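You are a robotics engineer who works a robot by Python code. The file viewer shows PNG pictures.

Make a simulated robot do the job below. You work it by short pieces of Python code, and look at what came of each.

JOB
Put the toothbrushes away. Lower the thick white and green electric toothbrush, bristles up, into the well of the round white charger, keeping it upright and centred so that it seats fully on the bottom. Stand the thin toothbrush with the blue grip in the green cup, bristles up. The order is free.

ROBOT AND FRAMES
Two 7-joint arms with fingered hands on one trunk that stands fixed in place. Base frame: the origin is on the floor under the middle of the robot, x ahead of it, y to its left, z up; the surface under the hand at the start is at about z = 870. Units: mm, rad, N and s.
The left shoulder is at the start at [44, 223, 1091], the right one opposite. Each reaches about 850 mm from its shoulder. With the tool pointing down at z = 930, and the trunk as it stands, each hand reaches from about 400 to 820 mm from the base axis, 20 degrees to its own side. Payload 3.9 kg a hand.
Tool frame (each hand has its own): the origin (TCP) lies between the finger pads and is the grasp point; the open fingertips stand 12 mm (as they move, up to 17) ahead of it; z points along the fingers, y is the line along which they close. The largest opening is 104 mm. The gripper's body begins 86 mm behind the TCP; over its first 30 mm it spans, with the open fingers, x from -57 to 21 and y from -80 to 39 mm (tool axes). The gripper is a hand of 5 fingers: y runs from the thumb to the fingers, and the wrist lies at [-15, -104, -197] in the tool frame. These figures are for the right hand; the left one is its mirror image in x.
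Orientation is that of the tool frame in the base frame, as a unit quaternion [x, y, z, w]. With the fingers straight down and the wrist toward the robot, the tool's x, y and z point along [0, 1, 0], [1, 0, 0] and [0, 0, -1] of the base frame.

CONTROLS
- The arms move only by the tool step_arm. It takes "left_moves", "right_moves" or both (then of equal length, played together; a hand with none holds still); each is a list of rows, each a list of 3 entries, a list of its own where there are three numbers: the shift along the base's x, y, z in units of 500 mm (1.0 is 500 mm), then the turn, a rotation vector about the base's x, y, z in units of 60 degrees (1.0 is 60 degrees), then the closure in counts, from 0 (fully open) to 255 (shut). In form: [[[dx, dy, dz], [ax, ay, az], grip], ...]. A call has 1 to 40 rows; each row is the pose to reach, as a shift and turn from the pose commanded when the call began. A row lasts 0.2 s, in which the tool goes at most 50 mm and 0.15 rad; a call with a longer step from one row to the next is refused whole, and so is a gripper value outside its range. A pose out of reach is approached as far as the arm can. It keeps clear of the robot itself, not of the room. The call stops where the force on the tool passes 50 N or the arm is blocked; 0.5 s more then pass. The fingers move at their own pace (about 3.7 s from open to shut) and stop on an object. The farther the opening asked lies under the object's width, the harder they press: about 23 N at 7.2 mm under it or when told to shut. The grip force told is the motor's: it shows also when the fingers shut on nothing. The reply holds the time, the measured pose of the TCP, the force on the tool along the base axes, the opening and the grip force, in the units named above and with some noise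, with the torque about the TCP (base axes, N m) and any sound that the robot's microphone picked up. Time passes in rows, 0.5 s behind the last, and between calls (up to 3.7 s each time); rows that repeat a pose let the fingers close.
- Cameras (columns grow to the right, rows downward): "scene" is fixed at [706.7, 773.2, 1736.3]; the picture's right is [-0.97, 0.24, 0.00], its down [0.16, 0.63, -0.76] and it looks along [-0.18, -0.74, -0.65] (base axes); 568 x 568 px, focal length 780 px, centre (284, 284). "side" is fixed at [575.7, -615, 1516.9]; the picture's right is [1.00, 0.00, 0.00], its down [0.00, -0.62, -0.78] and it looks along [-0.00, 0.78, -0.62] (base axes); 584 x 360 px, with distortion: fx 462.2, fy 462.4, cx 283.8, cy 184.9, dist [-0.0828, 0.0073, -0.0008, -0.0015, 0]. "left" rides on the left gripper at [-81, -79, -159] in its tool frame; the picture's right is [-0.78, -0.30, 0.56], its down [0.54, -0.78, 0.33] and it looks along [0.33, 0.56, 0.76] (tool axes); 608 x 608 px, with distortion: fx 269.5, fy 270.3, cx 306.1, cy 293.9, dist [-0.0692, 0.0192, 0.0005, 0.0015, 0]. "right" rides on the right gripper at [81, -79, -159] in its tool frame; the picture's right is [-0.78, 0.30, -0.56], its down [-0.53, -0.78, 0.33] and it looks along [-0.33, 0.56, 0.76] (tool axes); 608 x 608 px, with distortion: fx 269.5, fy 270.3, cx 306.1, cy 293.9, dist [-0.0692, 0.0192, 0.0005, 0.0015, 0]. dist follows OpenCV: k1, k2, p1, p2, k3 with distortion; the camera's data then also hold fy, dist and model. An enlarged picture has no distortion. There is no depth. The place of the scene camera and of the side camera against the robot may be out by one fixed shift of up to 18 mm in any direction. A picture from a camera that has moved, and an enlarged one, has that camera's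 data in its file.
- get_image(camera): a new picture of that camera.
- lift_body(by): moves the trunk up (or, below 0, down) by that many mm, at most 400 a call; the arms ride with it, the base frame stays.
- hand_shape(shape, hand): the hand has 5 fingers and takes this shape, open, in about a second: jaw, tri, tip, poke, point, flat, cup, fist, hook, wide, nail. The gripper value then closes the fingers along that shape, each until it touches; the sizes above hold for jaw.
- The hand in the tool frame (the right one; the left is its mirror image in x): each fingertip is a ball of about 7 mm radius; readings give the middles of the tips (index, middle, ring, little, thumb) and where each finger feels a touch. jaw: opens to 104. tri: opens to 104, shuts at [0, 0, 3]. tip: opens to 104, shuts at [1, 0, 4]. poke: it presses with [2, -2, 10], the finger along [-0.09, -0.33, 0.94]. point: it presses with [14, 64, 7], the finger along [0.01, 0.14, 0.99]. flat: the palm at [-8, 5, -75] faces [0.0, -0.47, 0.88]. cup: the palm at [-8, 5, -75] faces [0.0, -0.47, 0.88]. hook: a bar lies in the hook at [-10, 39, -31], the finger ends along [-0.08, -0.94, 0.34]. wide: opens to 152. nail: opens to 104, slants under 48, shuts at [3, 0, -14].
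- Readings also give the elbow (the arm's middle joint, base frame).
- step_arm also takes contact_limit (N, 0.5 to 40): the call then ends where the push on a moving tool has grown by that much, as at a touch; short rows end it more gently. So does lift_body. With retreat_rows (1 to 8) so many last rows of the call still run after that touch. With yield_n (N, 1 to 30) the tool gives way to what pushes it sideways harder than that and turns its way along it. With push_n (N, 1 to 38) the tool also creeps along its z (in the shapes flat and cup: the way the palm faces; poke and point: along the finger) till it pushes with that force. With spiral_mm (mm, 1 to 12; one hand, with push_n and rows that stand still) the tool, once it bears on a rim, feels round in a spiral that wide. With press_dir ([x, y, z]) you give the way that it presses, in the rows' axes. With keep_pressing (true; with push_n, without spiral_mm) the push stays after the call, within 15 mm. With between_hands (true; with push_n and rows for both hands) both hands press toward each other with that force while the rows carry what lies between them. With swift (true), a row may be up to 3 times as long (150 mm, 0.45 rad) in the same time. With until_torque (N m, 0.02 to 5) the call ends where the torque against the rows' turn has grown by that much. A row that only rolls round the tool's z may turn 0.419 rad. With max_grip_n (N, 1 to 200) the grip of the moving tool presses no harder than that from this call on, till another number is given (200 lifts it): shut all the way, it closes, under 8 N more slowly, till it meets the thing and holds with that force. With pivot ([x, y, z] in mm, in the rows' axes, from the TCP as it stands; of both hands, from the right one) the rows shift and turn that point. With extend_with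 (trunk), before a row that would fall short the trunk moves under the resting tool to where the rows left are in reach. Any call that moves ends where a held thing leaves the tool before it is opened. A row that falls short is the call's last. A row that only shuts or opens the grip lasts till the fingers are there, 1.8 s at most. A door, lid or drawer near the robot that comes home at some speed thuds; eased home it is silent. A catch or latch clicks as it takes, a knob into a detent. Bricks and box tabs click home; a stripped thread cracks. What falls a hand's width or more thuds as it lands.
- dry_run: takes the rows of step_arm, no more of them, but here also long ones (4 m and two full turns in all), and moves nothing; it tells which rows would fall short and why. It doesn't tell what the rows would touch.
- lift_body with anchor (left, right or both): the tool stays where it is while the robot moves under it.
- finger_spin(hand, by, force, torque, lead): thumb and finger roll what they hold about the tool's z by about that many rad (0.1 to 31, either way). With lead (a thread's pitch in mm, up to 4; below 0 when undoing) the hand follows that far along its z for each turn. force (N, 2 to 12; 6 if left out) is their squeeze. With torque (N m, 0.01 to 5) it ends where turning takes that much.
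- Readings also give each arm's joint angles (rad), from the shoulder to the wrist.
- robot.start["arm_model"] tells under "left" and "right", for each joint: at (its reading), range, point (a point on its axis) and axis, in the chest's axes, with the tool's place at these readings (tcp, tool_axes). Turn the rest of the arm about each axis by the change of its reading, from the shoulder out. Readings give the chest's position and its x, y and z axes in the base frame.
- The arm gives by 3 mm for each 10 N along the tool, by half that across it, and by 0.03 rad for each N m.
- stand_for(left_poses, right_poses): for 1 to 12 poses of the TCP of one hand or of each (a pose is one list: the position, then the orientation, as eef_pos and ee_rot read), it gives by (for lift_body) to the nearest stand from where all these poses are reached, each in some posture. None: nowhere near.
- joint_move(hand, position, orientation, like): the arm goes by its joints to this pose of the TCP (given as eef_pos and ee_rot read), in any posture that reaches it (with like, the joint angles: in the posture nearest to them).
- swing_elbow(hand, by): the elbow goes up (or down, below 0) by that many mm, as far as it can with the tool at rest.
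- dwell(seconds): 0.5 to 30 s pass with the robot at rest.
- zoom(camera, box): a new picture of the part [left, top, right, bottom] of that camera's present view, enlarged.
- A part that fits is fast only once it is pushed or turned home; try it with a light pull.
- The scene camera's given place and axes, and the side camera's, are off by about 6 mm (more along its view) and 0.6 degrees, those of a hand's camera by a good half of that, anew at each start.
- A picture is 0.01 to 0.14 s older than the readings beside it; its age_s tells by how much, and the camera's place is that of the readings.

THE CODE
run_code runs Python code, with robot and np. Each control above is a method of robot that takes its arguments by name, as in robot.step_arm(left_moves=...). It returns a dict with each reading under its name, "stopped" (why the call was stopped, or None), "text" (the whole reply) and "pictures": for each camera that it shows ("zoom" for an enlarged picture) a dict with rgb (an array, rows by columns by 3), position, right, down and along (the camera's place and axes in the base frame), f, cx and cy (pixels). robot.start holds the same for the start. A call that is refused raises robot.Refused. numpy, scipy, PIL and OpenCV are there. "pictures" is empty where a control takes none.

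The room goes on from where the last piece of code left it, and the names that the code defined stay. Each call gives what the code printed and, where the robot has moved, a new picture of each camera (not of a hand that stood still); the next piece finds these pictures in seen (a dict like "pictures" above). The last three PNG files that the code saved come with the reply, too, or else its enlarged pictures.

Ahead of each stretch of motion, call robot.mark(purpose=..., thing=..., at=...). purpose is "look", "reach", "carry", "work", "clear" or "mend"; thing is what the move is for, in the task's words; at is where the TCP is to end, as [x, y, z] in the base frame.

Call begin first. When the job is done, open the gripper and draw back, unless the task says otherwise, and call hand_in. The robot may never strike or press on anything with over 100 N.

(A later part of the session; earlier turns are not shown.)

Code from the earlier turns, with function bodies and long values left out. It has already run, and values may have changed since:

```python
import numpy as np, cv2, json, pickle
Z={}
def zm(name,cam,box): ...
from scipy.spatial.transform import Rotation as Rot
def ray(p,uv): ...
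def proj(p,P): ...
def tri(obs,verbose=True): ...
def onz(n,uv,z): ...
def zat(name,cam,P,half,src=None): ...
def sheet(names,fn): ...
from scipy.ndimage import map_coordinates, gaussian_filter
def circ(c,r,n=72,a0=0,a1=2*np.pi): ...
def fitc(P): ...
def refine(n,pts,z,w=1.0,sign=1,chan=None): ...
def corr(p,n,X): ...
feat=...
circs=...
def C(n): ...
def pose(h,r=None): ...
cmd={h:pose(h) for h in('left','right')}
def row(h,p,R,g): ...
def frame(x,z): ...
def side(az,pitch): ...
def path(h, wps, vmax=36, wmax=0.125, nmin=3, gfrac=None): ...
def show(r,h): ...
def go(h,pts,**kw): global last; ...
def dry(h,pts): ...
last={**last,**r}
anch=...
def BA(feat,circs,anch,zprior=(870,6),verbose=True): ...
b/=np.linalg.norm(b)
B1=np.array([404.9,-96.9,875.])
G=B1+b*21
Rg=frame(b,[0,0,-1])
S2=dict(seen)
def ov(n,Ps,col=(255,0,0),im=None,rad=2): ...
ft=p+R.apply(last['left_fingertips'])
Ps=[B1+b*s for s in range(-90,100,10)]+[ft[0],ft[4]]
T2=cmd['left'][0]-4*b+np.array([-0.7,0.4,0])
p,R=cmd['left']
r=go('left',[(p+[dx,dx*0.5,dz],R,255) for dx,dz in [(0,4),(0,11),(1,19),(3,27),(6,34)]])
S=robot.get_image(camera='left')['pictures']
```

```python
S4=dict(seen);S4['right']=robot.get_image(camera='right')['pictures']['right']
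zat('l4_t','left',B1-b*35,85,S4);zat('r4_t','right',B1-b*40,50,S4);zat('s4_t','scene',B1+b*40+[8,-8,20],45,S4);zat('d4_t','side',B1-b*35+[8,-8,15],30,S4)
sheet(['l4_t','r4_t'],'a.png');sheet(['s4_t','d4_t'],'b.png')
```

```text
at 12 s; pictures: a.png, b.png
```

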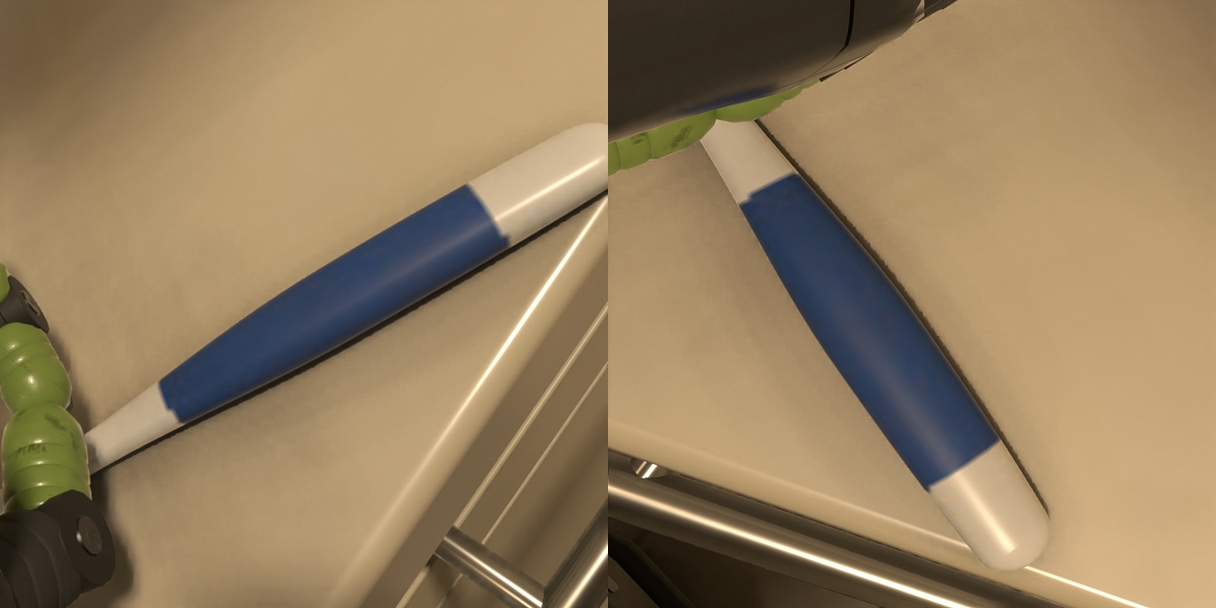

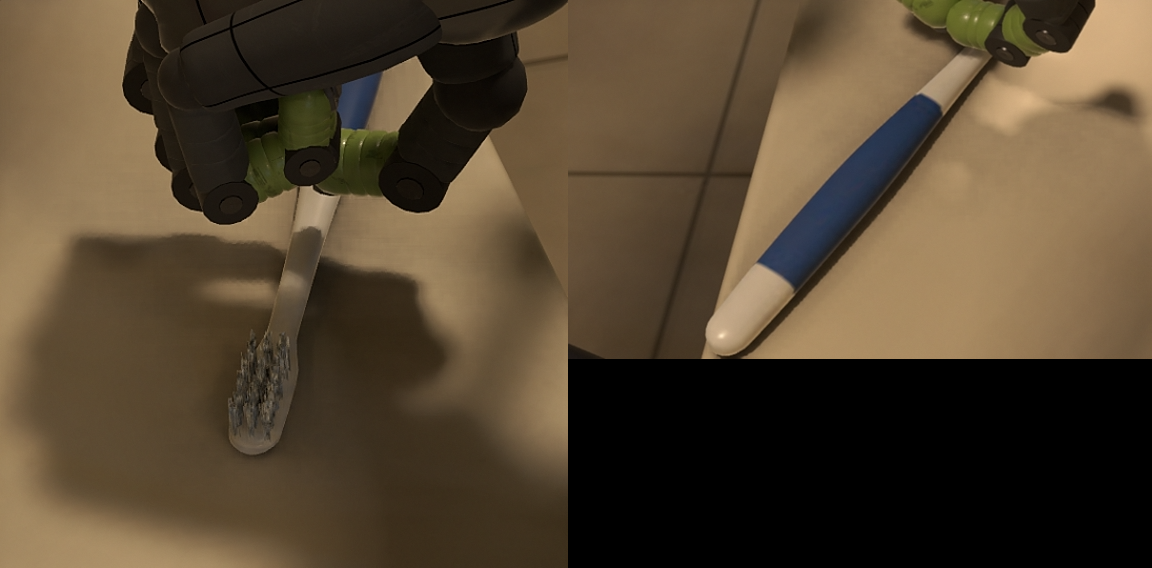

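```python
def sil(n,P0,bb,s,z=875.):
    q=C(n);nn=np.array([bb[1],-bb[0],0]);c=np.array(P0,float)+bb*s;c[2]=z
    t=np.linspace(-16,16,321);L=c+t[:,None]*nn;uv=proj(q,L)
    im=Z[n]['rgb'].astype(float);Hh,Ww=im.shape[:2]
    v=map_coordinates(im[...,2]-im[...,0],[uv[:,1],uv[:,0]],order=1,cval=-100)
    m=np.where(v>-8)[0]
    if len(m)<30 or v.max()<8: return None
    if uv[m].min()<3 or uv[m,0].max()>Ww-4 or uv[m,1].max()>Hh-4:return None
    d=q['position']-c
    return t[m[0]],t[m[-1]],np.arctan2(d@nn,d[2])
def prof(names,P0,bb):
  for s in (-6,-12,-18,-26,-34,-45,-60):
    o=[];A=[];y=[]
    for n in names:
        r_=sil(n,P0,bb,s)
        if r_: 
            o.append('%s c%.1f w%.1f a%.0f'%(n,(r_[0]+r_[1])/2,(r_[1]-r_[0])*np.cos(r_[2]),np.degrees(r_[2])))
            A.append([1,-np.tan(r_[2])]);y.append((r_[0]+r_[1])/2)
    print(s,' | '.join(o),np.linalg.lstsq(np.array(A),np.array(y),rcond=None)[0])
prof(['l1_t','r1_t','s1_t','d1_t','l2_t','r2_t'],B1,b)
prof(['l4_t','r4_t','d4_t'],B1,b)
prof(['r_g','s_t2','d_t2','l_th'],[490.2,-62.7,875],np.array([.574,.819,0]))
S5={c:robot.get_image(camera=c)['pictures'][c] for c in('left','right','scene','side')}
zat('l5_t','left',B1-b*35,85,S5);zat('r5_t','right',B1-b*40,50,S5);zat('s5_t','scene',B1+b*40+[8,-8,20],45,S5);zat('d5_t','side',B1-b*35+[8,-8,15],30,S5)
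prof(['l5_t','r5_t','d5_t'],B1,b)
sheet(['s5_t'],'a.png')
```

```text
-6 l1_t c0.5 w11.2 a-9 | r1_t c-0.5 w11.0 a-1 | s1_t c-0.8 w11.3 a-10 | d1_t c-1.0 w10.3 a31 | l2_t c-0.9 w10.8 a-27 | r2_t c-0.5 w11.0 a-1 [-0.554  0.292]
-12 l1_t c0.5 w12.1 a-9 | r1_t c-0.5 w12.0 a-1 | s1_t c-0.7 w12.1 a-10 | d1_t c-1.2 w11.2 a31 | l2_t c-0.8 w11.7 a-27 | r2_t c-0.5 w11.9 a-1 [-0.591  0.561]
-18 l1_t c0.4 w13.0 a-9 | r1_t c-0.5 w12.9 a-1 | s1_t c-0.7 w12.9 a-10 | d1_t c-1.4 w12.0 a31 | l2_t c-0.7 w12.6 a-27 | r2_t c-0.5 w12.9 a-1 [-0.635  0.821]
-26 l1_t c0.5 w13.9 a-9 | r1_t c-0.6 w13.8 a-1 | s1_t c-0.7 w13.7 a-10 | d1_t c-1.5 w12.8 a31 | l2_t c-0.7 w13.4 a-27 | r2_t c-0.5 w13.9 a-1 [-0.661  1.015]
-34 l1_t c0.4 w14.4 a-9 | r1_t c-0.6 w14.4 a-1 | s1_t c-0.8 w14.3 a-10 | d1_t c-1.6 w13.2 a31 | l2_t c-0.7 w14.1 a-27 | r2_t c-0.6 w14.4 a-1 [-0.687  1.058]
-45 l1_t c0.4 w14.5 a-9 | r1_t c-0.5 w14.5 a-1 | s1_t c-2.4 w10.9 a-10 | d1_t c-1.5 w13.5 a31 | l2_t c-0.7 w14.1 a-27 [-1.014  0.689]
-60 l1_t c0.3 w14.2 a-9 | r1_t c-0.6 w14.2 a-1 | d1_t c-1.4 w13.2 a31 | l2_t c-0.8 w13.8 a-27 [-0.667  0.833]
-6 l4_t c-8.0 w10.6 a-27 | r4_t c-7.3 w11.4 a-1 | d4_t c-7.4 w10.5 a31 [-7.561 -0.474]
-12 l4_t c-7.8 w11.4 a-27 | r4_t c-7.3 w12.4 a-1 | d4_t c-7.4 w11.6 a31 [-7.523 -0.297]
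-18 l4_t c-7.6 w12.2 a-27 | r4_t c-7.3 w13.2 a-1 | d4_t c-7.6 w12.4 a31 [-7.517 -0.028]
-26 l4_t c-7.6 w13.1 a-27 | r4_t c-7.2 w14.1 a-1 | d4_t c-7.7 w13.4 a31 [-7.532  0.067]
-34 l4_t c-7.6 w13.8 a-27 | r4_t c-7.2 w14.5 a-1 | d4_t c-7.7 w13.9 a31 [-7.532  0.067]
-45 l4_t c-7.8 w13.8 a-27 | r4_t c-7.2 w14.6 a-1 | d4_t c-7.7 w14.1 a31 [-7.55  -0.017]
-60 l4_t c-7.9 w13.5 a-27 | r4_t c-7.2 w14.2 a-1 | d4_t c-7.6 w13.8 a31 [-7.588 -0.194]
-6 r_g c0.1 w11.1 a-7 | s_t2 c0.0 w11.1 a-20 | d_t2 c-0.3 w10.4 a30 | l_th c0.2 w11.0 a-10 [-0.008  0.428]
-12 r_g c0.1 w12.1 a-7 | s_t2 c0.1 w12.0 a-20 | d_t2 c-0.3 w11.5 a30 | l_th c0.2 w12.0 a-10 [0.002 0.553]
-18 r_g c0.1 w12.9 a-7 | s_t2 c0.1 w12.8 a-20 | d_t2 c-0.5 w12.2 a30 | l_th c0.2 w13.0 a-10 [-0.052  0.785]
-26 r_g c0.2 w14.0 a-7 | s_t2 c0.2 w13.6 a-20 | d_t2 c-0.6 w12.9 a30 | l_th c0.3 w13.7 a-10 [-0.005  0.968]
-34 r_g c0.2 w14.6 a-7 | s_t2 c0.3 w14.3 a-20 | d_t2 c-0.6 w13.5 a30 | l_th c0.2 w14.3 a-10 [0.007 1.001]
-45 r_g c0.2 w14.6 a-7 | s_t2 c0.4 w14.4 a-20 | d_t2 c-0.5 w13.4 a30 [0.017 0.957]
-60 r_g c0.2 w14.3 a-7 | s_t2 c0.3 w14.0 a-20 | d_t2 c-0.3 w13.2 a30 [0.056 0.664]
-6 l5_t c-7.9 w10.5 a-27 | r5_t c-7.3 w11.4 a-1 | d5_t c-7.4 w10.5 a31 [-7.543 -0.431]
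-12 l5_t c-7.8 w11.6 a-27 | r5_t c-7.3 w12.4 a-1 | d5_t c-7.5 w11.5 a31 [-7.539 -0.251]
-18 l5_t c-7.7 w12.3 a-27 | r5_t c-7.3 w13.2 a-1 | d5_t c-7.6 w12.4 a31 [-7.535 -0.071]
-26 l5_t c-7.6 w13.2 a-27 | r5_t c-7.2 w14.1 a-1 | d5_t c-7.7 w13.4 a31 [-7.514  0.111]
-34 l5_t c-7.6 w13.7 a-27 | r5_t c-7.2 w14.5 a-1 | d5_t c-7.7 w13.9 a31 [-7.514  0.111]
-45 l5_t c-7.8 w13.8 a-27 | r5_t c-7.2 w14.6 a-1 | d5_t c-7.7 w14.0 a31 [-7.566  0.029]
-60 l5_t c-7.9 w13.5 a-27 | r5_t c-7.2 w14.2 a-1 | d5_t c-7.7 w13.8 a31 [-7.603 -0.148]
at 12 s; pictures: a.png
```

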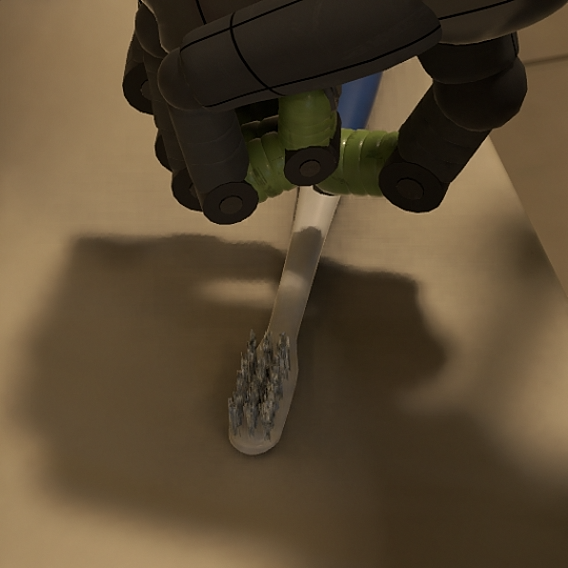

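```python
p1=np.array([502.7,-44.5,904.2]);R1=Rot.from_quat([0.887,0.462,0.002,0.001])
def tt(o): 
    P=tri([(C(n),uv) for n,uv in o]);print('   tool',R1.inv().apply(P-p1));return P
Ph=tt([('l1_f',(399,487)),('r1_f',(118,386))])
Pi=tt([('l1_f',(270,77)),('r1_f',(473,307)),('d1_f',(386,259))])
Pn=tt([('l1_f',(315,190)),('r1_f',(385,331))])
Pm=tt([('l1_f',(386,355)),('r1_f',(250,372))])
def onplane_(n,uv,P,N):
    o,d=ray(C(n),uv);return o+d*((P-o)@N)/(d@N)
N=R1.apply([1,0,0])
for uv in [(431,500),(430,530),(415,460),(395,434),(360,460)]:print(R1.inv().apply(onplane_('l1_f',uv,Ph+N*0.5,N)-p1))
for uv in [(291,103),(288,82),(275,60),(250,47)]:print(R1.inv().apply(onplane_('l1_f',uv,Pi+N*0.5,N)-p1))
for n,uvs in [('l4_t',[(159,382),(180,423)]),('r4_t',[(130,204),(187,173)]),('r4_t',[(422,565)]),('s4_t',[(251,454)])]:
    Q=np.array([onz(C(n),u,875) for u in uvs]).mean(0);print(n,Q,(Q-B1)@b,(Q-B1)@np.array([b[1],-b[0],0]))
```

```text
[460.807 -28.406 928.009] [0.2, 0.2]
   tool [-10.763 -43.467 -23.995]
[527.726 -72.447 920.659] [0.5, 0.6, 0.3]
   tool [ -8.512  36.585 -16.349]
[510.422 -58.34  914.428] [0.0, 0.0]
   tool [ -6.887  14.298 -10.194]
[484.442 -40.079 908.581] [0.4, 0.4]
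   tool [ -6.831 -17.479  -4.463]
[-10.263 -44.679 -14.891]
[-10.263 -49.221 -18.511]
[-10.263 -38.637 -15.483]
[-10.263 -34.938 -18.997]
[-10.263 -40.138 -31.948]
[-8.012 34.069 -9.783]
[-8.012 40.229 -7.856]
[ -8.012  44.859 -10.094]
[ -8.012  43.945 -18.627]
l4_t [397.968 -92.984 875.   ] 0.25656248261516146 -7.957138537260159
r4_t [399.319 -91.488 875.   ] 2.208308349847811 -7.453746144151456
r4_t [ 354.846 -176.029  875.   ] -93.31619486247091 -7.6720587793212704
s4_t [443.354  -6.057 875.   ] 98.31932667500901 -8.036159371006699
at 12 s; pictures: none, as the robot has not moved
```

```python
nn=np.array([b[1],-b[0],0]);B1n=B1+1.5*b-7.5*nn
G=B1n-17*b;T=G+3*b+1.0*nn
robot.mark(purpose='mend',thing='thin toothbrush with the blue grip',at=[float(T[0]),float(T[1]),865.])
p,R=cmd['left']
def at(f,z): q=p+(T-p)*f;q[2]=z;return q
r=go('left',[(at(.2,885),Rg,235),(at(.55,885),Rg,215),(at(.85,883),Rg,199),(at(1,879),Rg,199),(at(1,873),Rg,199),(at(1,868),Rg,199)]);print(T)
e=T-pose('left')[0];e[2]=0;print('err',e)
r=go('left',[(cmd['left'][0]+0.7*e,Rg,199)]*6,push_n=3)
```

```text
t 13.4 stopped None
   left_eef_pos [394.5, -105.5, 867.2]
   left_ee_rot [0.856, 0.517, 0.0, 0.002]
   left_contact_force [0.4, -0.1, 0.6]
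   left_wrist_torque [-0.01, 0.0, 0.02]
   left_grip_width 22.6
   left_grip_force 0.2
   left_shape nail
   left_fingertips [[-1.3, 19.3, -13.0], [7.7, -4.2, -47.5], [25.4, -7.1, -55.6], [35.7, -8.5, -62.1], [-2.3, -18.4, -15.7]]
   left_joint angles [1.41, 0.14, -1.415, 2.002, 0.735, -1.602, 1.251]
   left_elbow [358.8, 250.2, 1003.2]
   left joints allow a turn about the tool's z of [3.84, -1.92]
   chest [5.7, -0.7, 1094.8]
[ 393.346 -104.963  875.   ]
err [-1.154  0.537  0.   ]
(cmd reset to measured)
t 14.8 stopped None
   left_eef_pos [393.8, -105.7, 863.2]
   left_ee_rot [0.856, 0.517, 0.001, 0.003]
   left_contact_force [0.5, 1.7, 3.7]
   left_mean force [0.39, 0.34, 1.44]
   left_wrist_torque [-0.03, -0.02, 0.03]
   left_grip_width 23.1
   left_grip_force 0.1
   left_shape nail
   left_fingertips [[-1.4, 19.3, -14.1], [7.7, -4.2, -47.5], [25.4, -7.1, -55.6], [35.7, -8.5, -62.1], [-2.3, -18.4, -15.7]]
   left_touch [[-6.5, 14.1, -6.7], None, None, None, None]
   left_joint angles [1.401, 0.143, -1.422, 2.002, 0.721, -1.595, 1.255]
   left_elbow [357.8, 248.8, 998.1]
   right_mean force [-0.06, -0.26, 0.02]
   left joints allow a turn about the tool's z of [3.84, -1.92]
   chest [5.5, -0.5, 1094.8]
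at 15 s; pictures: scene, left, side
```

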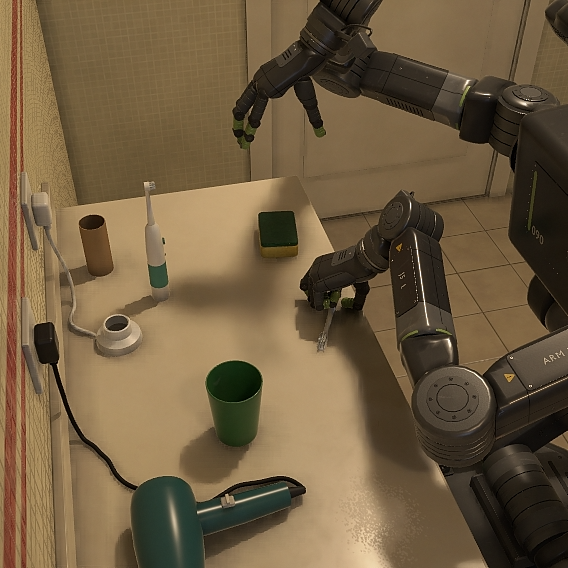

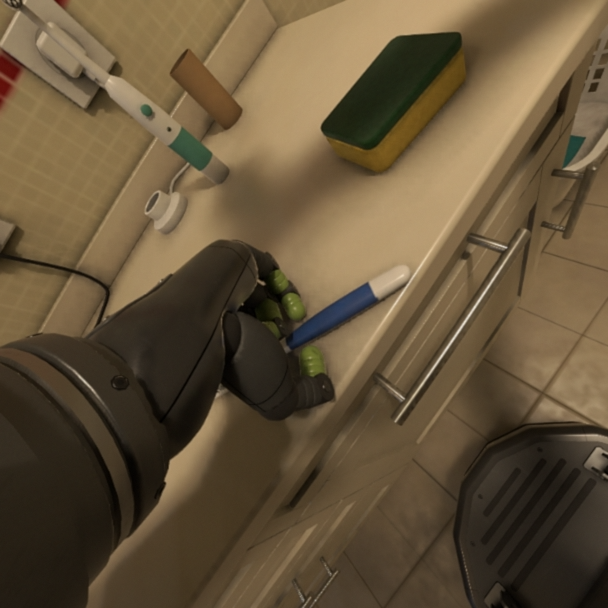

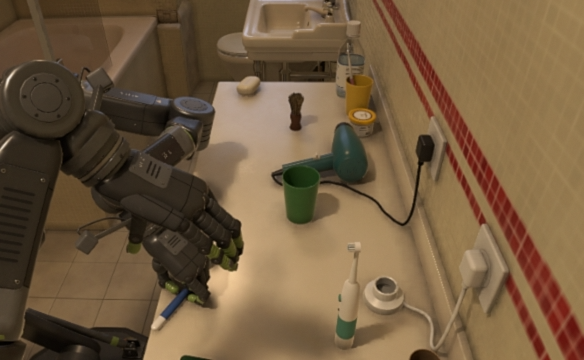

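```python
p,R=cmd['left']
r=go('left',[(p,R,255)]*3,push_n=3,max_grip_n=5)
S=robot.get_image(camera='left')['pictures']
zat('l6_t','left',pose('left')[0]+[0,0,8],55,S);zat('d6_t','side',pose('left')[0]+[8,-8,25],25,S5)
sheet(['l6_t','d6_t'],'a.png')
```

```text
(cmd reset to measured)
t 16.7 stopped None
   left_eef_pos [392.5, -106.0, 861.5]
   left_ee_rot [0.856, 0.517, 0.001, 0.002]
   left_contact_force [0.1, 0.1, 2.2]
   left_mean force [0.66, -0.68, 2.28]
   left_wrist_torque [0.01, 0.01, 0.02]
   left_grip_width 10.0
   left_grip_force 4.1
   left_shape nail
   left_fingertips [[-2.9, 10.8, -15.1], [8.0, -3.9, -55.6], [24.9, -7.1, -62.2], [36.8, -7.0, -68.3], [-2.6, -12.6, -16.0]]
   left_touch [[-4.0, 8.0, -12.0], None, None, None, [-2.5, -7.0, -13.8]]
   left_joint angles [1.401, 0.145, -1.422, 2.005, 0.723, -1.597, 1.255]
   left_elbow [358.1, 251.2, 1000.8]
   right_mean force [-0.02, 0.28, 0.17]
   left joints allow a turn about the tool's z of [3.84, -1.92]
   chest [5.6, -0.7, 1094.8]
at 17 s; pictures: scene, left, side, a.png
```

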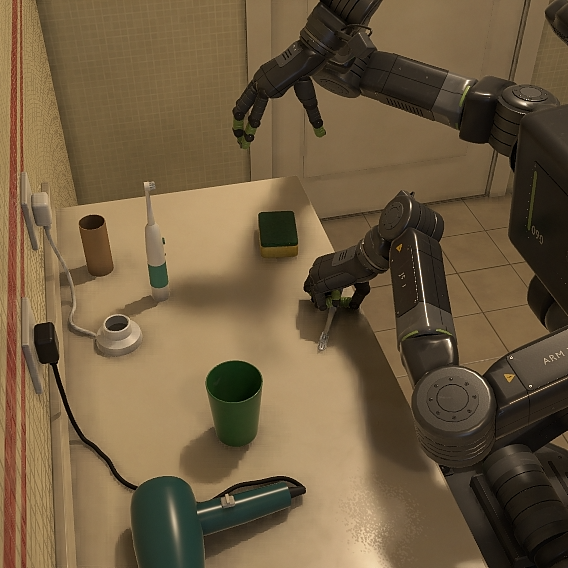

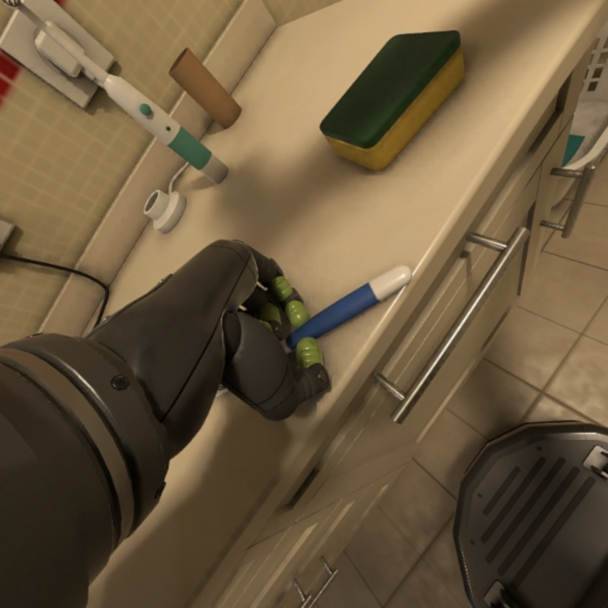

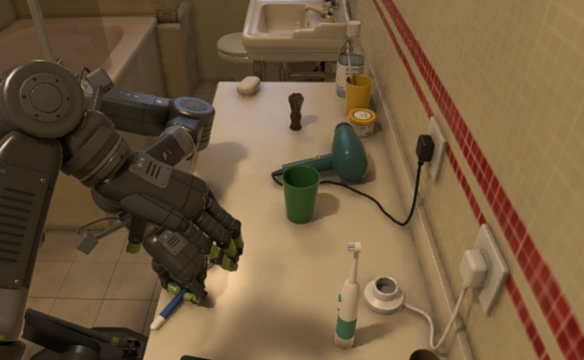

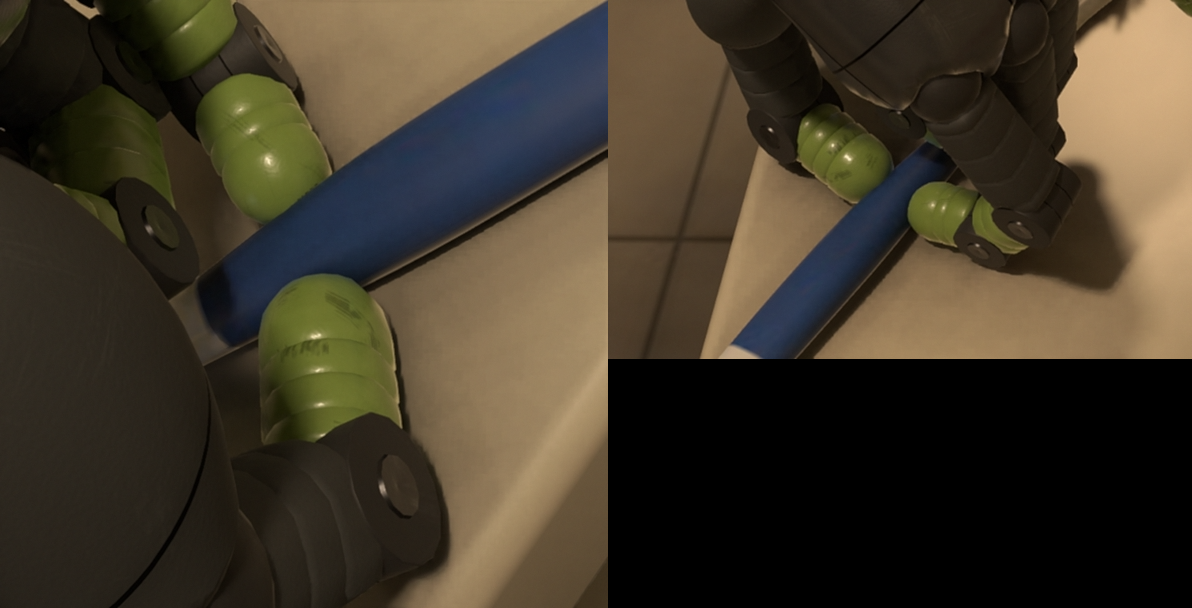

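```python
robot.mark(purpose='carry',thing='thin toothbrush with the blue grip',at=[605.,115.,985.])
p,R=cmd['left']
r=go('left',[(p+[dx,dx*0.7,dz],R,255) for dx,dz in [(0,5),(1,13),(4,21),(10,30),(20,41),(30,52)]])
S=robot.get_image(camera='left')['pictures']
zat('l7_t','left',pose('left')[0]+[0,0,8],110,S);zat('d7_t','side',pose('left')[0]+[8,-8,25],45,S5)
sheet(['l7_t','d7_t'],'a.png')
```

```text
t 18.4 stopped None
   left_eef_pos [422.3, -84.5, 914.9]
   left_ee_rot [0.856, 0.517, 0.001, 0.002]
   left_contact_force [0.4, -0.6, -0.1]
   left_wrist_torque [-0.01, 0.0, 0.02]
   left_grip_width 9.6
   left_grip_force 4.6
   left_shape nail
   left_fingertips [[-2.8, 10.6, -14.1], [8.9, -3.5, -57.4], [24.6, -5.3, -63.4], [35.9, -6.2, -68.9], [-2.3, -12.8, -14.9]]
   left_touch [[-3.5, 5.7, -13.5], None, None, None, [-2.8, -7.5, -12.7]]
   left_joint angles [1.48, 0.201, -1.302, 1.977, 0.853, -1.613, 1.145]
   left_elbow [365.0, 269.7, 1030.7]
   left joints allow a turn about the tool's z of [3.665, -1.745]
   chest [5.8, -0.5, 1094.8]
at 18 s; pictures: scene, left, side, a.png
```

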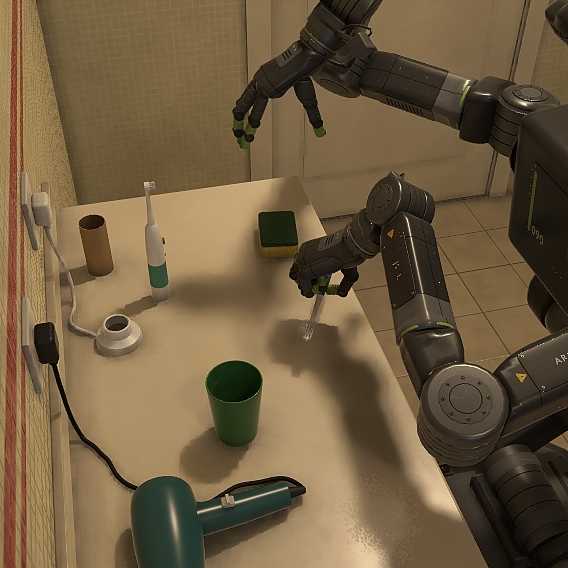

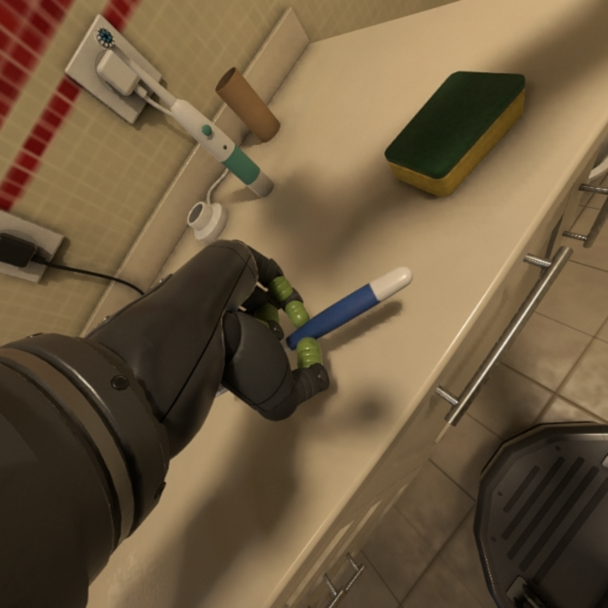

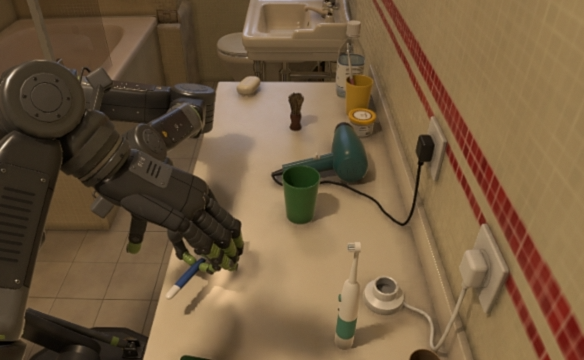

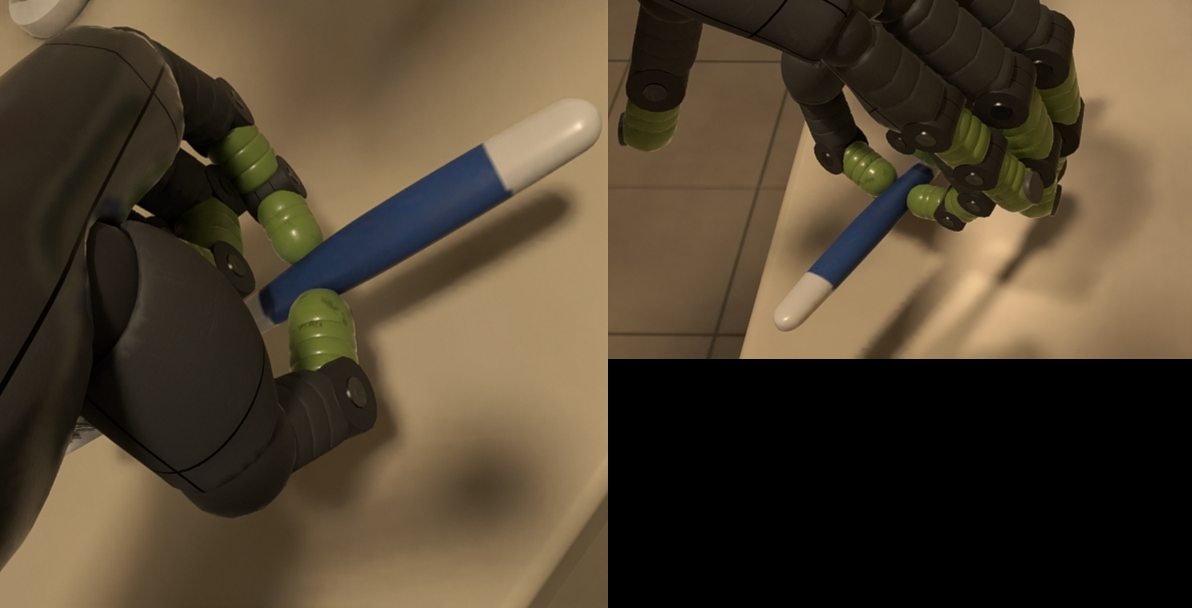

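```python
from scipy.spatial.transform import Slerp
cup=np.array([594.5,104.4,969.5]);pin=np.array([-3,-1,-13.]);endt=np.array([-81,-1,-13.])
Rc=side(48,8)
top=np.array([cup[0],cup[1],1070])-Rc.apply(pin)
Rm=Slerp([0,1],Rot.concatenate([cmd['left'][1],Rc]))(0.55)
pts=path('left',[([520,18,1025],Rm,255),(top,Rc,255)],vmax=24,wmax=0.10)
for p,R,g in pts:
    e=p+R.apply(endt);w=p+R.apply([15,-104,-197]);c=p+R.apply([-81,-79,-159])
    print(p.round(),'end',e.round(),round(np.linalg.norm(e[:2]-cup[:2])),'wrist',w.round(),'cam',c.round())
d=robot.dry_run(left_moves=[row('left',*w) for w in pts]);print(d['text'])
if 'every row is in reach' in d['text']: r=go('left',pts)
```

```text
[426. -81. 919.] end [ 387. -152.  930.] 330 wrist [ 337.  -24. 1116.] cam [ 315. -119. 1075.]
[434. -73. 930.] end [ 394. -145.  936.] 320 wrist [ 338.  -25. 1126.] cam [ 317. -118. 1080.]
[446. -61. 946.] end [ 404. -132.  944.] 304 wrist [ 340.  -27. 1140.] cam [ 320. -116. 1085.]
[457. -49. 962.] end [ 416. -119.  951.] 286 wrist [ 341.  -29. 1151.] cam [ 324. -113. 1089.]
[469. -37. 976.] end [ 427. -105.  958.] 268 wrist [ 343.  -30. 1160.] cam [ 328. -108. 1090.]
[481. -24. 989.] end [439. -90. 964.] 249 wrist [ 345.  -29. 1167.] cam [ 333. -102. 1090.]
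[ 493.  -11. 1002.] end [452. -75. 969.] 229 wrist [ 348.  -28. 1170.] cam [ 339.  -94. 1088.]
[ 505.    2. 1013.] end [465. -58. 973.] 208 wrist [ 350.  -26. 1171.] cam [ 345.  -86. 1084.]
[ 517.   15. 1023.] end [479. -41. 976.] 186 wrist [ 354.  -23. 1170.] cam [ 353.  -75. 1078.]
[ 529.   28. 1032.] end [493. -23. 979.] 163 wrist [ 358.  -18. 1167.] cam [ 361.  -63. 1070.]
[ 541.   42. 1040.] end [508.  -5. 981.] 139 wrist [ 362.  -13. 1162.] cam [ 370.  -50. 1062.]
[ 554.   56. 1048.] end [523.  14. 984.] 115 wrist [ 367.   -5. 1155.] cam [ 381.  -35. 1054.]
[ 566.   70. 1055.] end [538.  34. 987.] 90 wrist [ 374.    4. 1147.] cam [ 392.  -18. 1044.]
[ 579.   84. 1061.] end [554.  54. 989.] 64 wrist [ 381.   14. 1137.] cam [ 405.    0. 1034.]
[ 591.   99. 1067.] end [571.  75. 991.] 38 wrist [ 389.   26. 1126.] cam [ 418.   20. 1024.]
[ 600.  109. 1070.] end [582.  89. 992.] 20 wrist [ 395.   35. 1118.] cam [ 428.   34. 1017.]
[ 604.  114. 1071.] end [587.  96. 993.] 11 wrist [ 398.   40. 1113.] cam [ 433.   41. 1013.]
every row is in reach
left fingertips at the last pose, as now bent (base frame): [[603.0, 96.0, 1070.0], [565.0, 75.0, 1087.0], [561.0, 72.0, 1104.0], [558.0, 71.0, 1116.0], [585.0, 111.0, 1070.0]]
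t 22.6 stopped None
   left_eef_pos [606.1, 114.1, 1071.2]
   left_ee_rot [0.689, 0.307, 0.6, -0.266]
   left_contact_force [-0.1, 0.0, 0.3]
   left_wrist_torque [0.0, 0.0, 0.0]
   left_grip_width 9.5
   left_grip_force 4.9
   left_shape nail
   left_fingertips [[-2.8, 10.6, -14.1], [8.9, -3.5, -57.4], [24.6, -5.3, -63.4], [35.9, -6.2, -68.9], [-2.3, -12.8, -14.9]]
   left_touch [[-4.3, 5.5, -14.1], None, None, None, [-2.7, -7.8, -13.1]]
   left_joint angles [2.019, 0.391, -1.873, 1.911, 0.358, -1.599, 0.347]
   left_elbow [340.8, 330.3, 1187.0]
   left joints allow a turn about the tool's z of [2.618, -2.618]
   chest [6.0, -0.1, 1094.7]
at 23 s; pictures: scene, left, side
```

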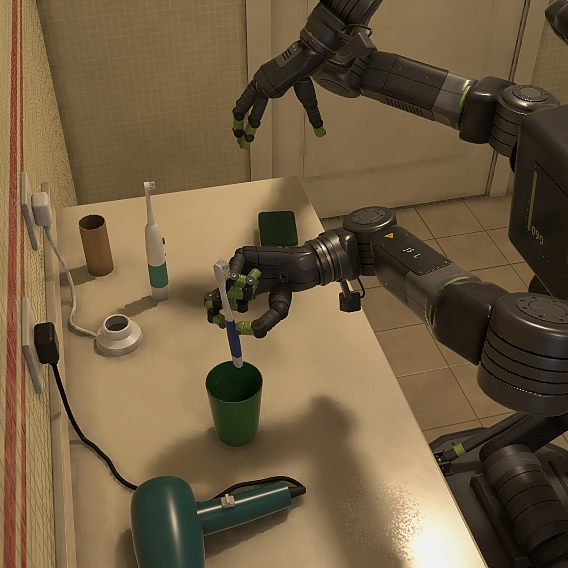

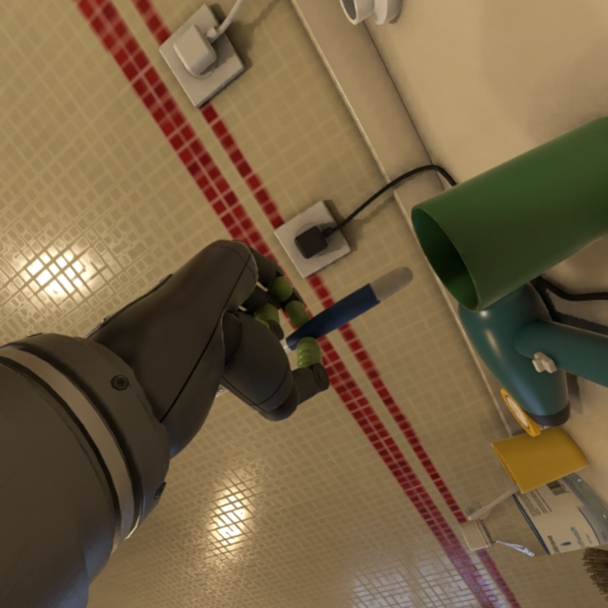

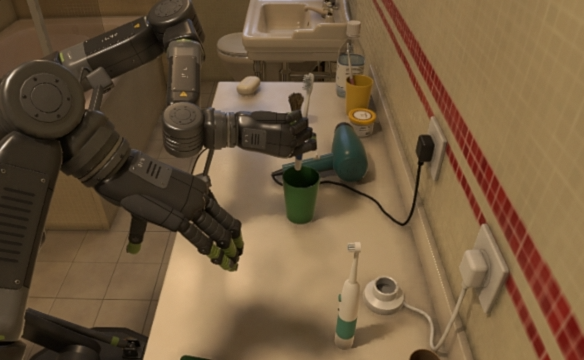

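```python
p,R=cmd['left']
Z['l8']=seen['left'];print(proj(C('l8'),circ(cup,36.6,8)))
r=go('left',[(p+[-1.5,-0.5,-dz],R,255) for dz in (7,20,36,52,66,77,83,86)])
S=robot.get_image(camera='left')['pictures']
zat('l8_t','left',pose('left')[0],110,S);zat('s8_t','scene',cup+[8,-8,25],60,S5)
sheet(['l8_t','s8_t'],'a.png')
```

```text
[[423.47  247.694]
 [443.612 281.114]
 [466.312 305.996]
 [481.507 306.775]
 [473.589 270.645]
 [442.584 221.177]
 [416.968 202.213]
 [412.19  216.933]]
t 24.8 stopped None
   left_eef_pos [603.5, 113.3, 984.6]
   left_ee_rot [0.689, 0.307, 0.6, -0.266]
   left_contact_force [0.2, 0.9, -0.4]
   left_wrist_torque [0.02, 0.0, 0.0]
   left_grip_width 8.4
   left_grip_force 5.1
   left_shape nail
   left_fingertips [[-4.5, 11.2, -12.3], [8.9, -3.5, -57.4], [24.6, -5.3, -63.4], [35.9, -6.2, -68.9], [-1.3, -13.3, -15.4]]
   left_touch [[-4.1, 5.9, -13.2], None, None, None, [-3.4, -7.4, -12.8]]
   left_joint angles [1.864, 0.356, -1.976, 1.895, 0.194, -1.635, 0.473]
   left_elbow [351.7, 319.3, 1139.3]
   left joints allow a turn about the tool's z of [2.793, -2.443]
   chest [5.9, -0.1, 1095.0]
at 25 s; pictures: scene, left, side, a.png
```

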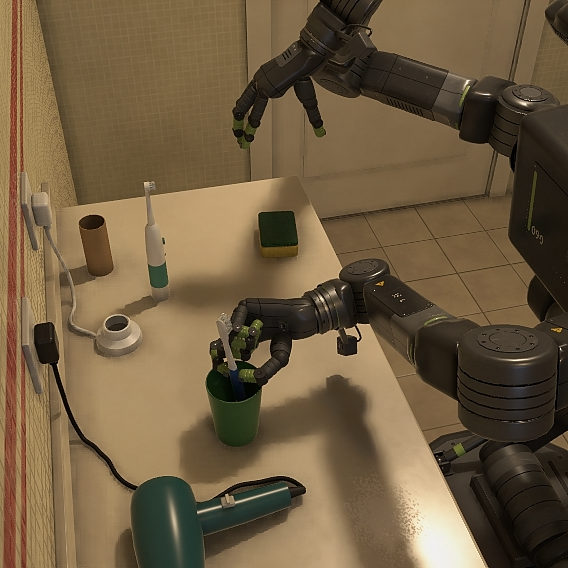

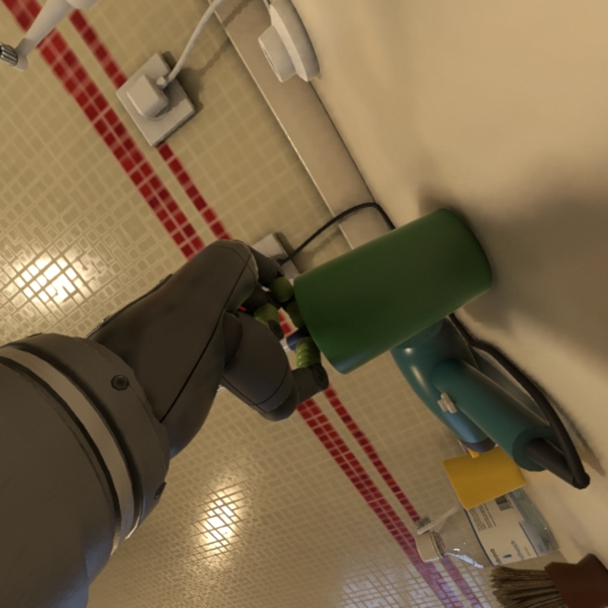

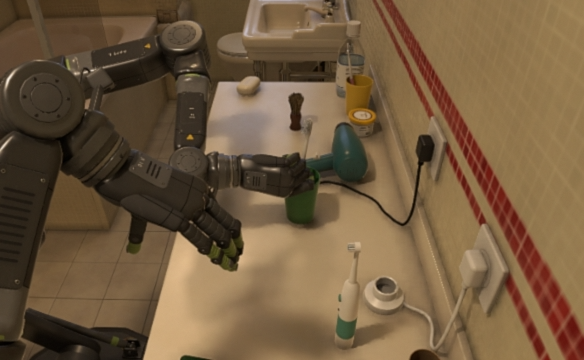

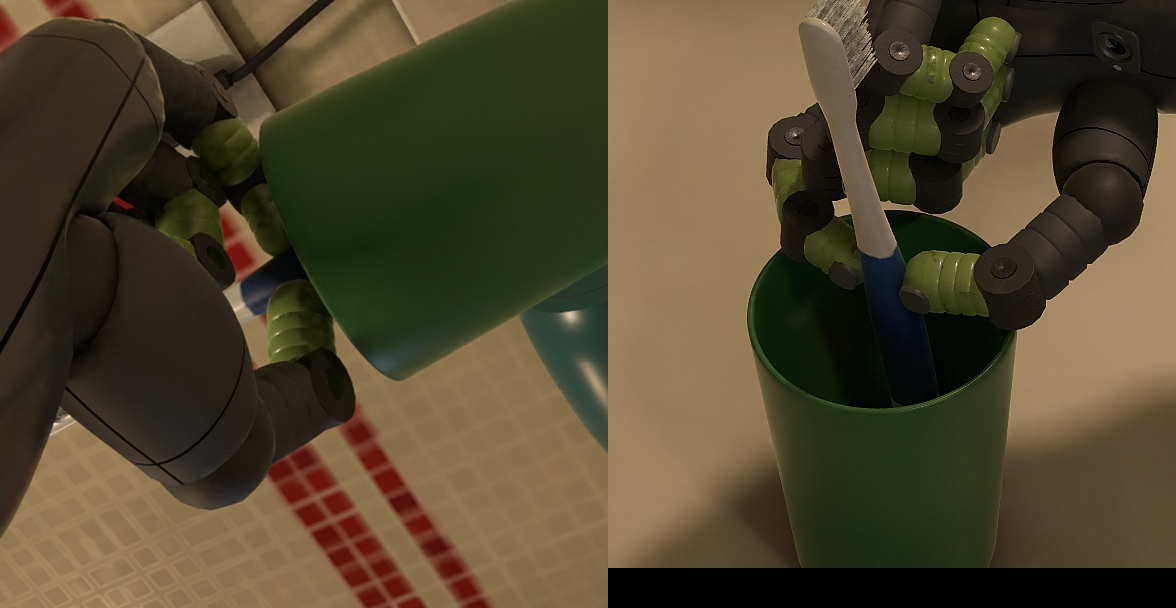

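```python
p,R=cmd['left']
robot.mark(purpose='clear',thing='thin toothbrush with the blue grip',at=[470.,180.,1100.])
r=go('left',[(p+[0,0,-2],R,255),(p+[0,0,-2],R,165)])
print([l for l in r['text'].split('\n') if 'sound' in l])
```

```text
t 26.6 stopped None
   left_eef_pos [603.0, 112.2, 983.0]
   left_ee_rot [0.689, 0.307, 0.6, -0.266]
   left_contact_force [1.0, -0.1, -0.3]
   left_wrist_torque [-0.01, -0.03, 0.0]
   left_grip_width 37.3
   left_grip_force 0.1
   left_shape nail
   left_fingertips [[-1.4, 26.3, -14.0], [9.3, -3.9, -46.7], [24.8, -6.9, -57.2], [36.0, -7.8, -62.1], [-2.0, -26.9, -15.1]]
   left_joint angles [1.859, 0.354, -1.977, 1.892, 0.19, -1.635, 0.475]
   left_elbow [357.6, 318.7, 1135.8]
   left joints allow a turn about the tool's z of [2.793, -2.443]
   chest [5.9, -0.1, 1094.9]
[]
at 27 s; pictures: scene, left, side
```

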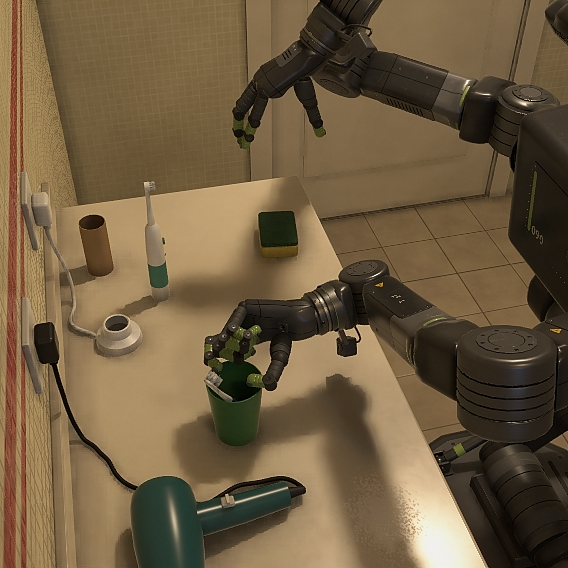

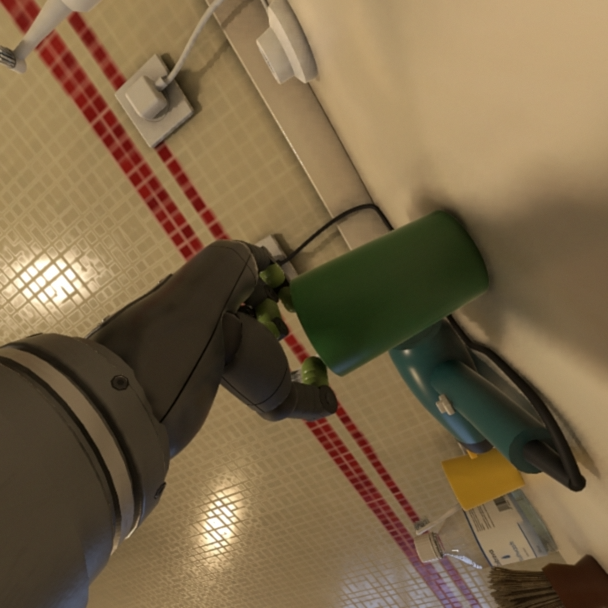

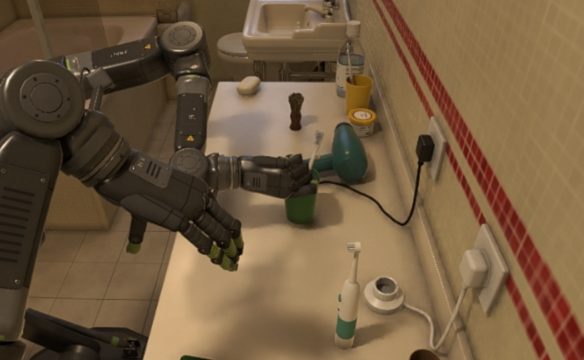

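```python
p,R=cmd['left']
robot.mark(purpose='clear',thing='thin toothbrush with the blue grip',at=[535.,120.,1075.])
pts=path('left',[(p+[-28,-22,30],side(45,12),165),([535,120,1075],side(15,30),165)],vmax=26,wmax=0.12)
d=robot.dry_run(left_moves=[row('left',*w) for w in pts]);print(d['text'])
if 'every row is in reach' in d['text']: r=go('left',pts)
circs['bandlo']=[('s_e2',[(252,415),(268,427),(290,430),(312,424),(329,408)]),('r_e2',[(167,388),(177,420),(205,447),(235,455),(250,453)]),('l1_e',[(412,327),(435,317),(455,297),(464,270)]),('l_el',[(397,486),(415,499),(445,501),(470,492),(484,478)]),('d_el',[(212,283),(222,294),(236,298),(250,296),(260,288)])]
circs['bandhi']=[('s_e2',[(239,319),(255,331),(278,334),(302,328),(318,313)]),('r_e2',[(243,300),(253,333),(283,363),(315,372),(335,368)]),('l1_e',[(316,225),(340,212),(361,186),(371,157)]),('l_el',[(415,412),(433,427),(465,430),(495,421),(513,405)]),('d_el',[(215,231),(226,244),(242,249),(257,246),(268,237)])]
circs['cuprim2']=circs['cuprim'];del circs['cuprim2']
X,O=BA(feat,circs,anch,zprior=(870,0.5));zt=X[27]
```

```text
every row is in reach
left fingertips at the last pose, as now bent (base frame): [[529.0, 92.0, 1080.0], [499.0, 115.0, 1106.0], [499.0, 117.0, 1124.0], [499.0, 119.0, 1137.0], [515.0, 143.0, 1080.0]]
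t 29.6 stopped None
   left_eef_pos [536.0, 117.3, 1073.2]
   left_ee_rot [0.857, 0.114, 0.497, -0.066]
   left_contact_force [-0.4, 0.7, -0.1]
   left_wrist_torque [0.0, 0.0, 0.03]
   left_grip_width 37.3
   left_grip_force 0.0
   left_shape nail
   left_fingertips [[-1.4, 26.3, -14.0], [9.3, -3.9, -46.7], [24.8, -6.9, -57.2], [36.0, -7.8, -62.1], [-2.0, -26.9, -15.1]]
   left_joint angles [2.119, 0.88, -1.719, 2.196, 0.848, -0.911, 0.0]
   left_elbow [248.1, 459.8, 1183.1]
   left joints allow a turn about the tool's z of [3.84, -2.967]
   chest [4.9, -0.3, 1095.2]
well [ 733.4   -108.612  906.019] [0.881 0.777 0.773]
button [ 643.495 -192.83   981.404] [0.837 0.796 0.855]
led [ 644.103 -193.013  954.717] [0.837 0.798 0.845]
blue1 [490.377 -62.656 876.955] [0.624 0.687 0.955]
blue2 [ 450.34  -119.758  878.382] [0.674 0.769 1.043]
eltop [ 657.415 -192.575 1085.592] [0.979 0.953 1.048]
bristle [ 645.428 -192.792 1083.315] [0.959 0.952 1.053]
nb1 [404.619 -96.618 877.072] [0.629 0.695 1.075]
cuprim [594.49  104.311 969.193  36.621] [0.63  0.652 0.793 0.216]
cupbase [594.695 104.648 870.325  28.444] [0.706 0.668 0.541 0.458]
chbase [ 733.381 -108.535  870.245   33.939] [0.899 0.81  0.537 0.399]
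bandlo [ 658.779 -193.355  899.921   14.685] [0.84  0.78  0.872 0.417]
bandhi [ 658.18  -193.138  945.242   14.53 ] [0.817 0.766 0.824 0.373]
table 870.2419119531531 0.4691004045994638 cost 38.870481609452504 255
[[ 0.024  0.684 12.47  -0.009  0.004  0.006]
 [-0.588 -3.345  3.652 -0.002 -0.004 -0.006]
 [-3.174 -5.33   2.94   0.001 -0.002 -0.   ]
 [-0.639  4.358 -3.64   0.    -0.003 -0.005]] [-7.754  6.298 -6.486]
at 30 s; pictures: scene, left, side
```

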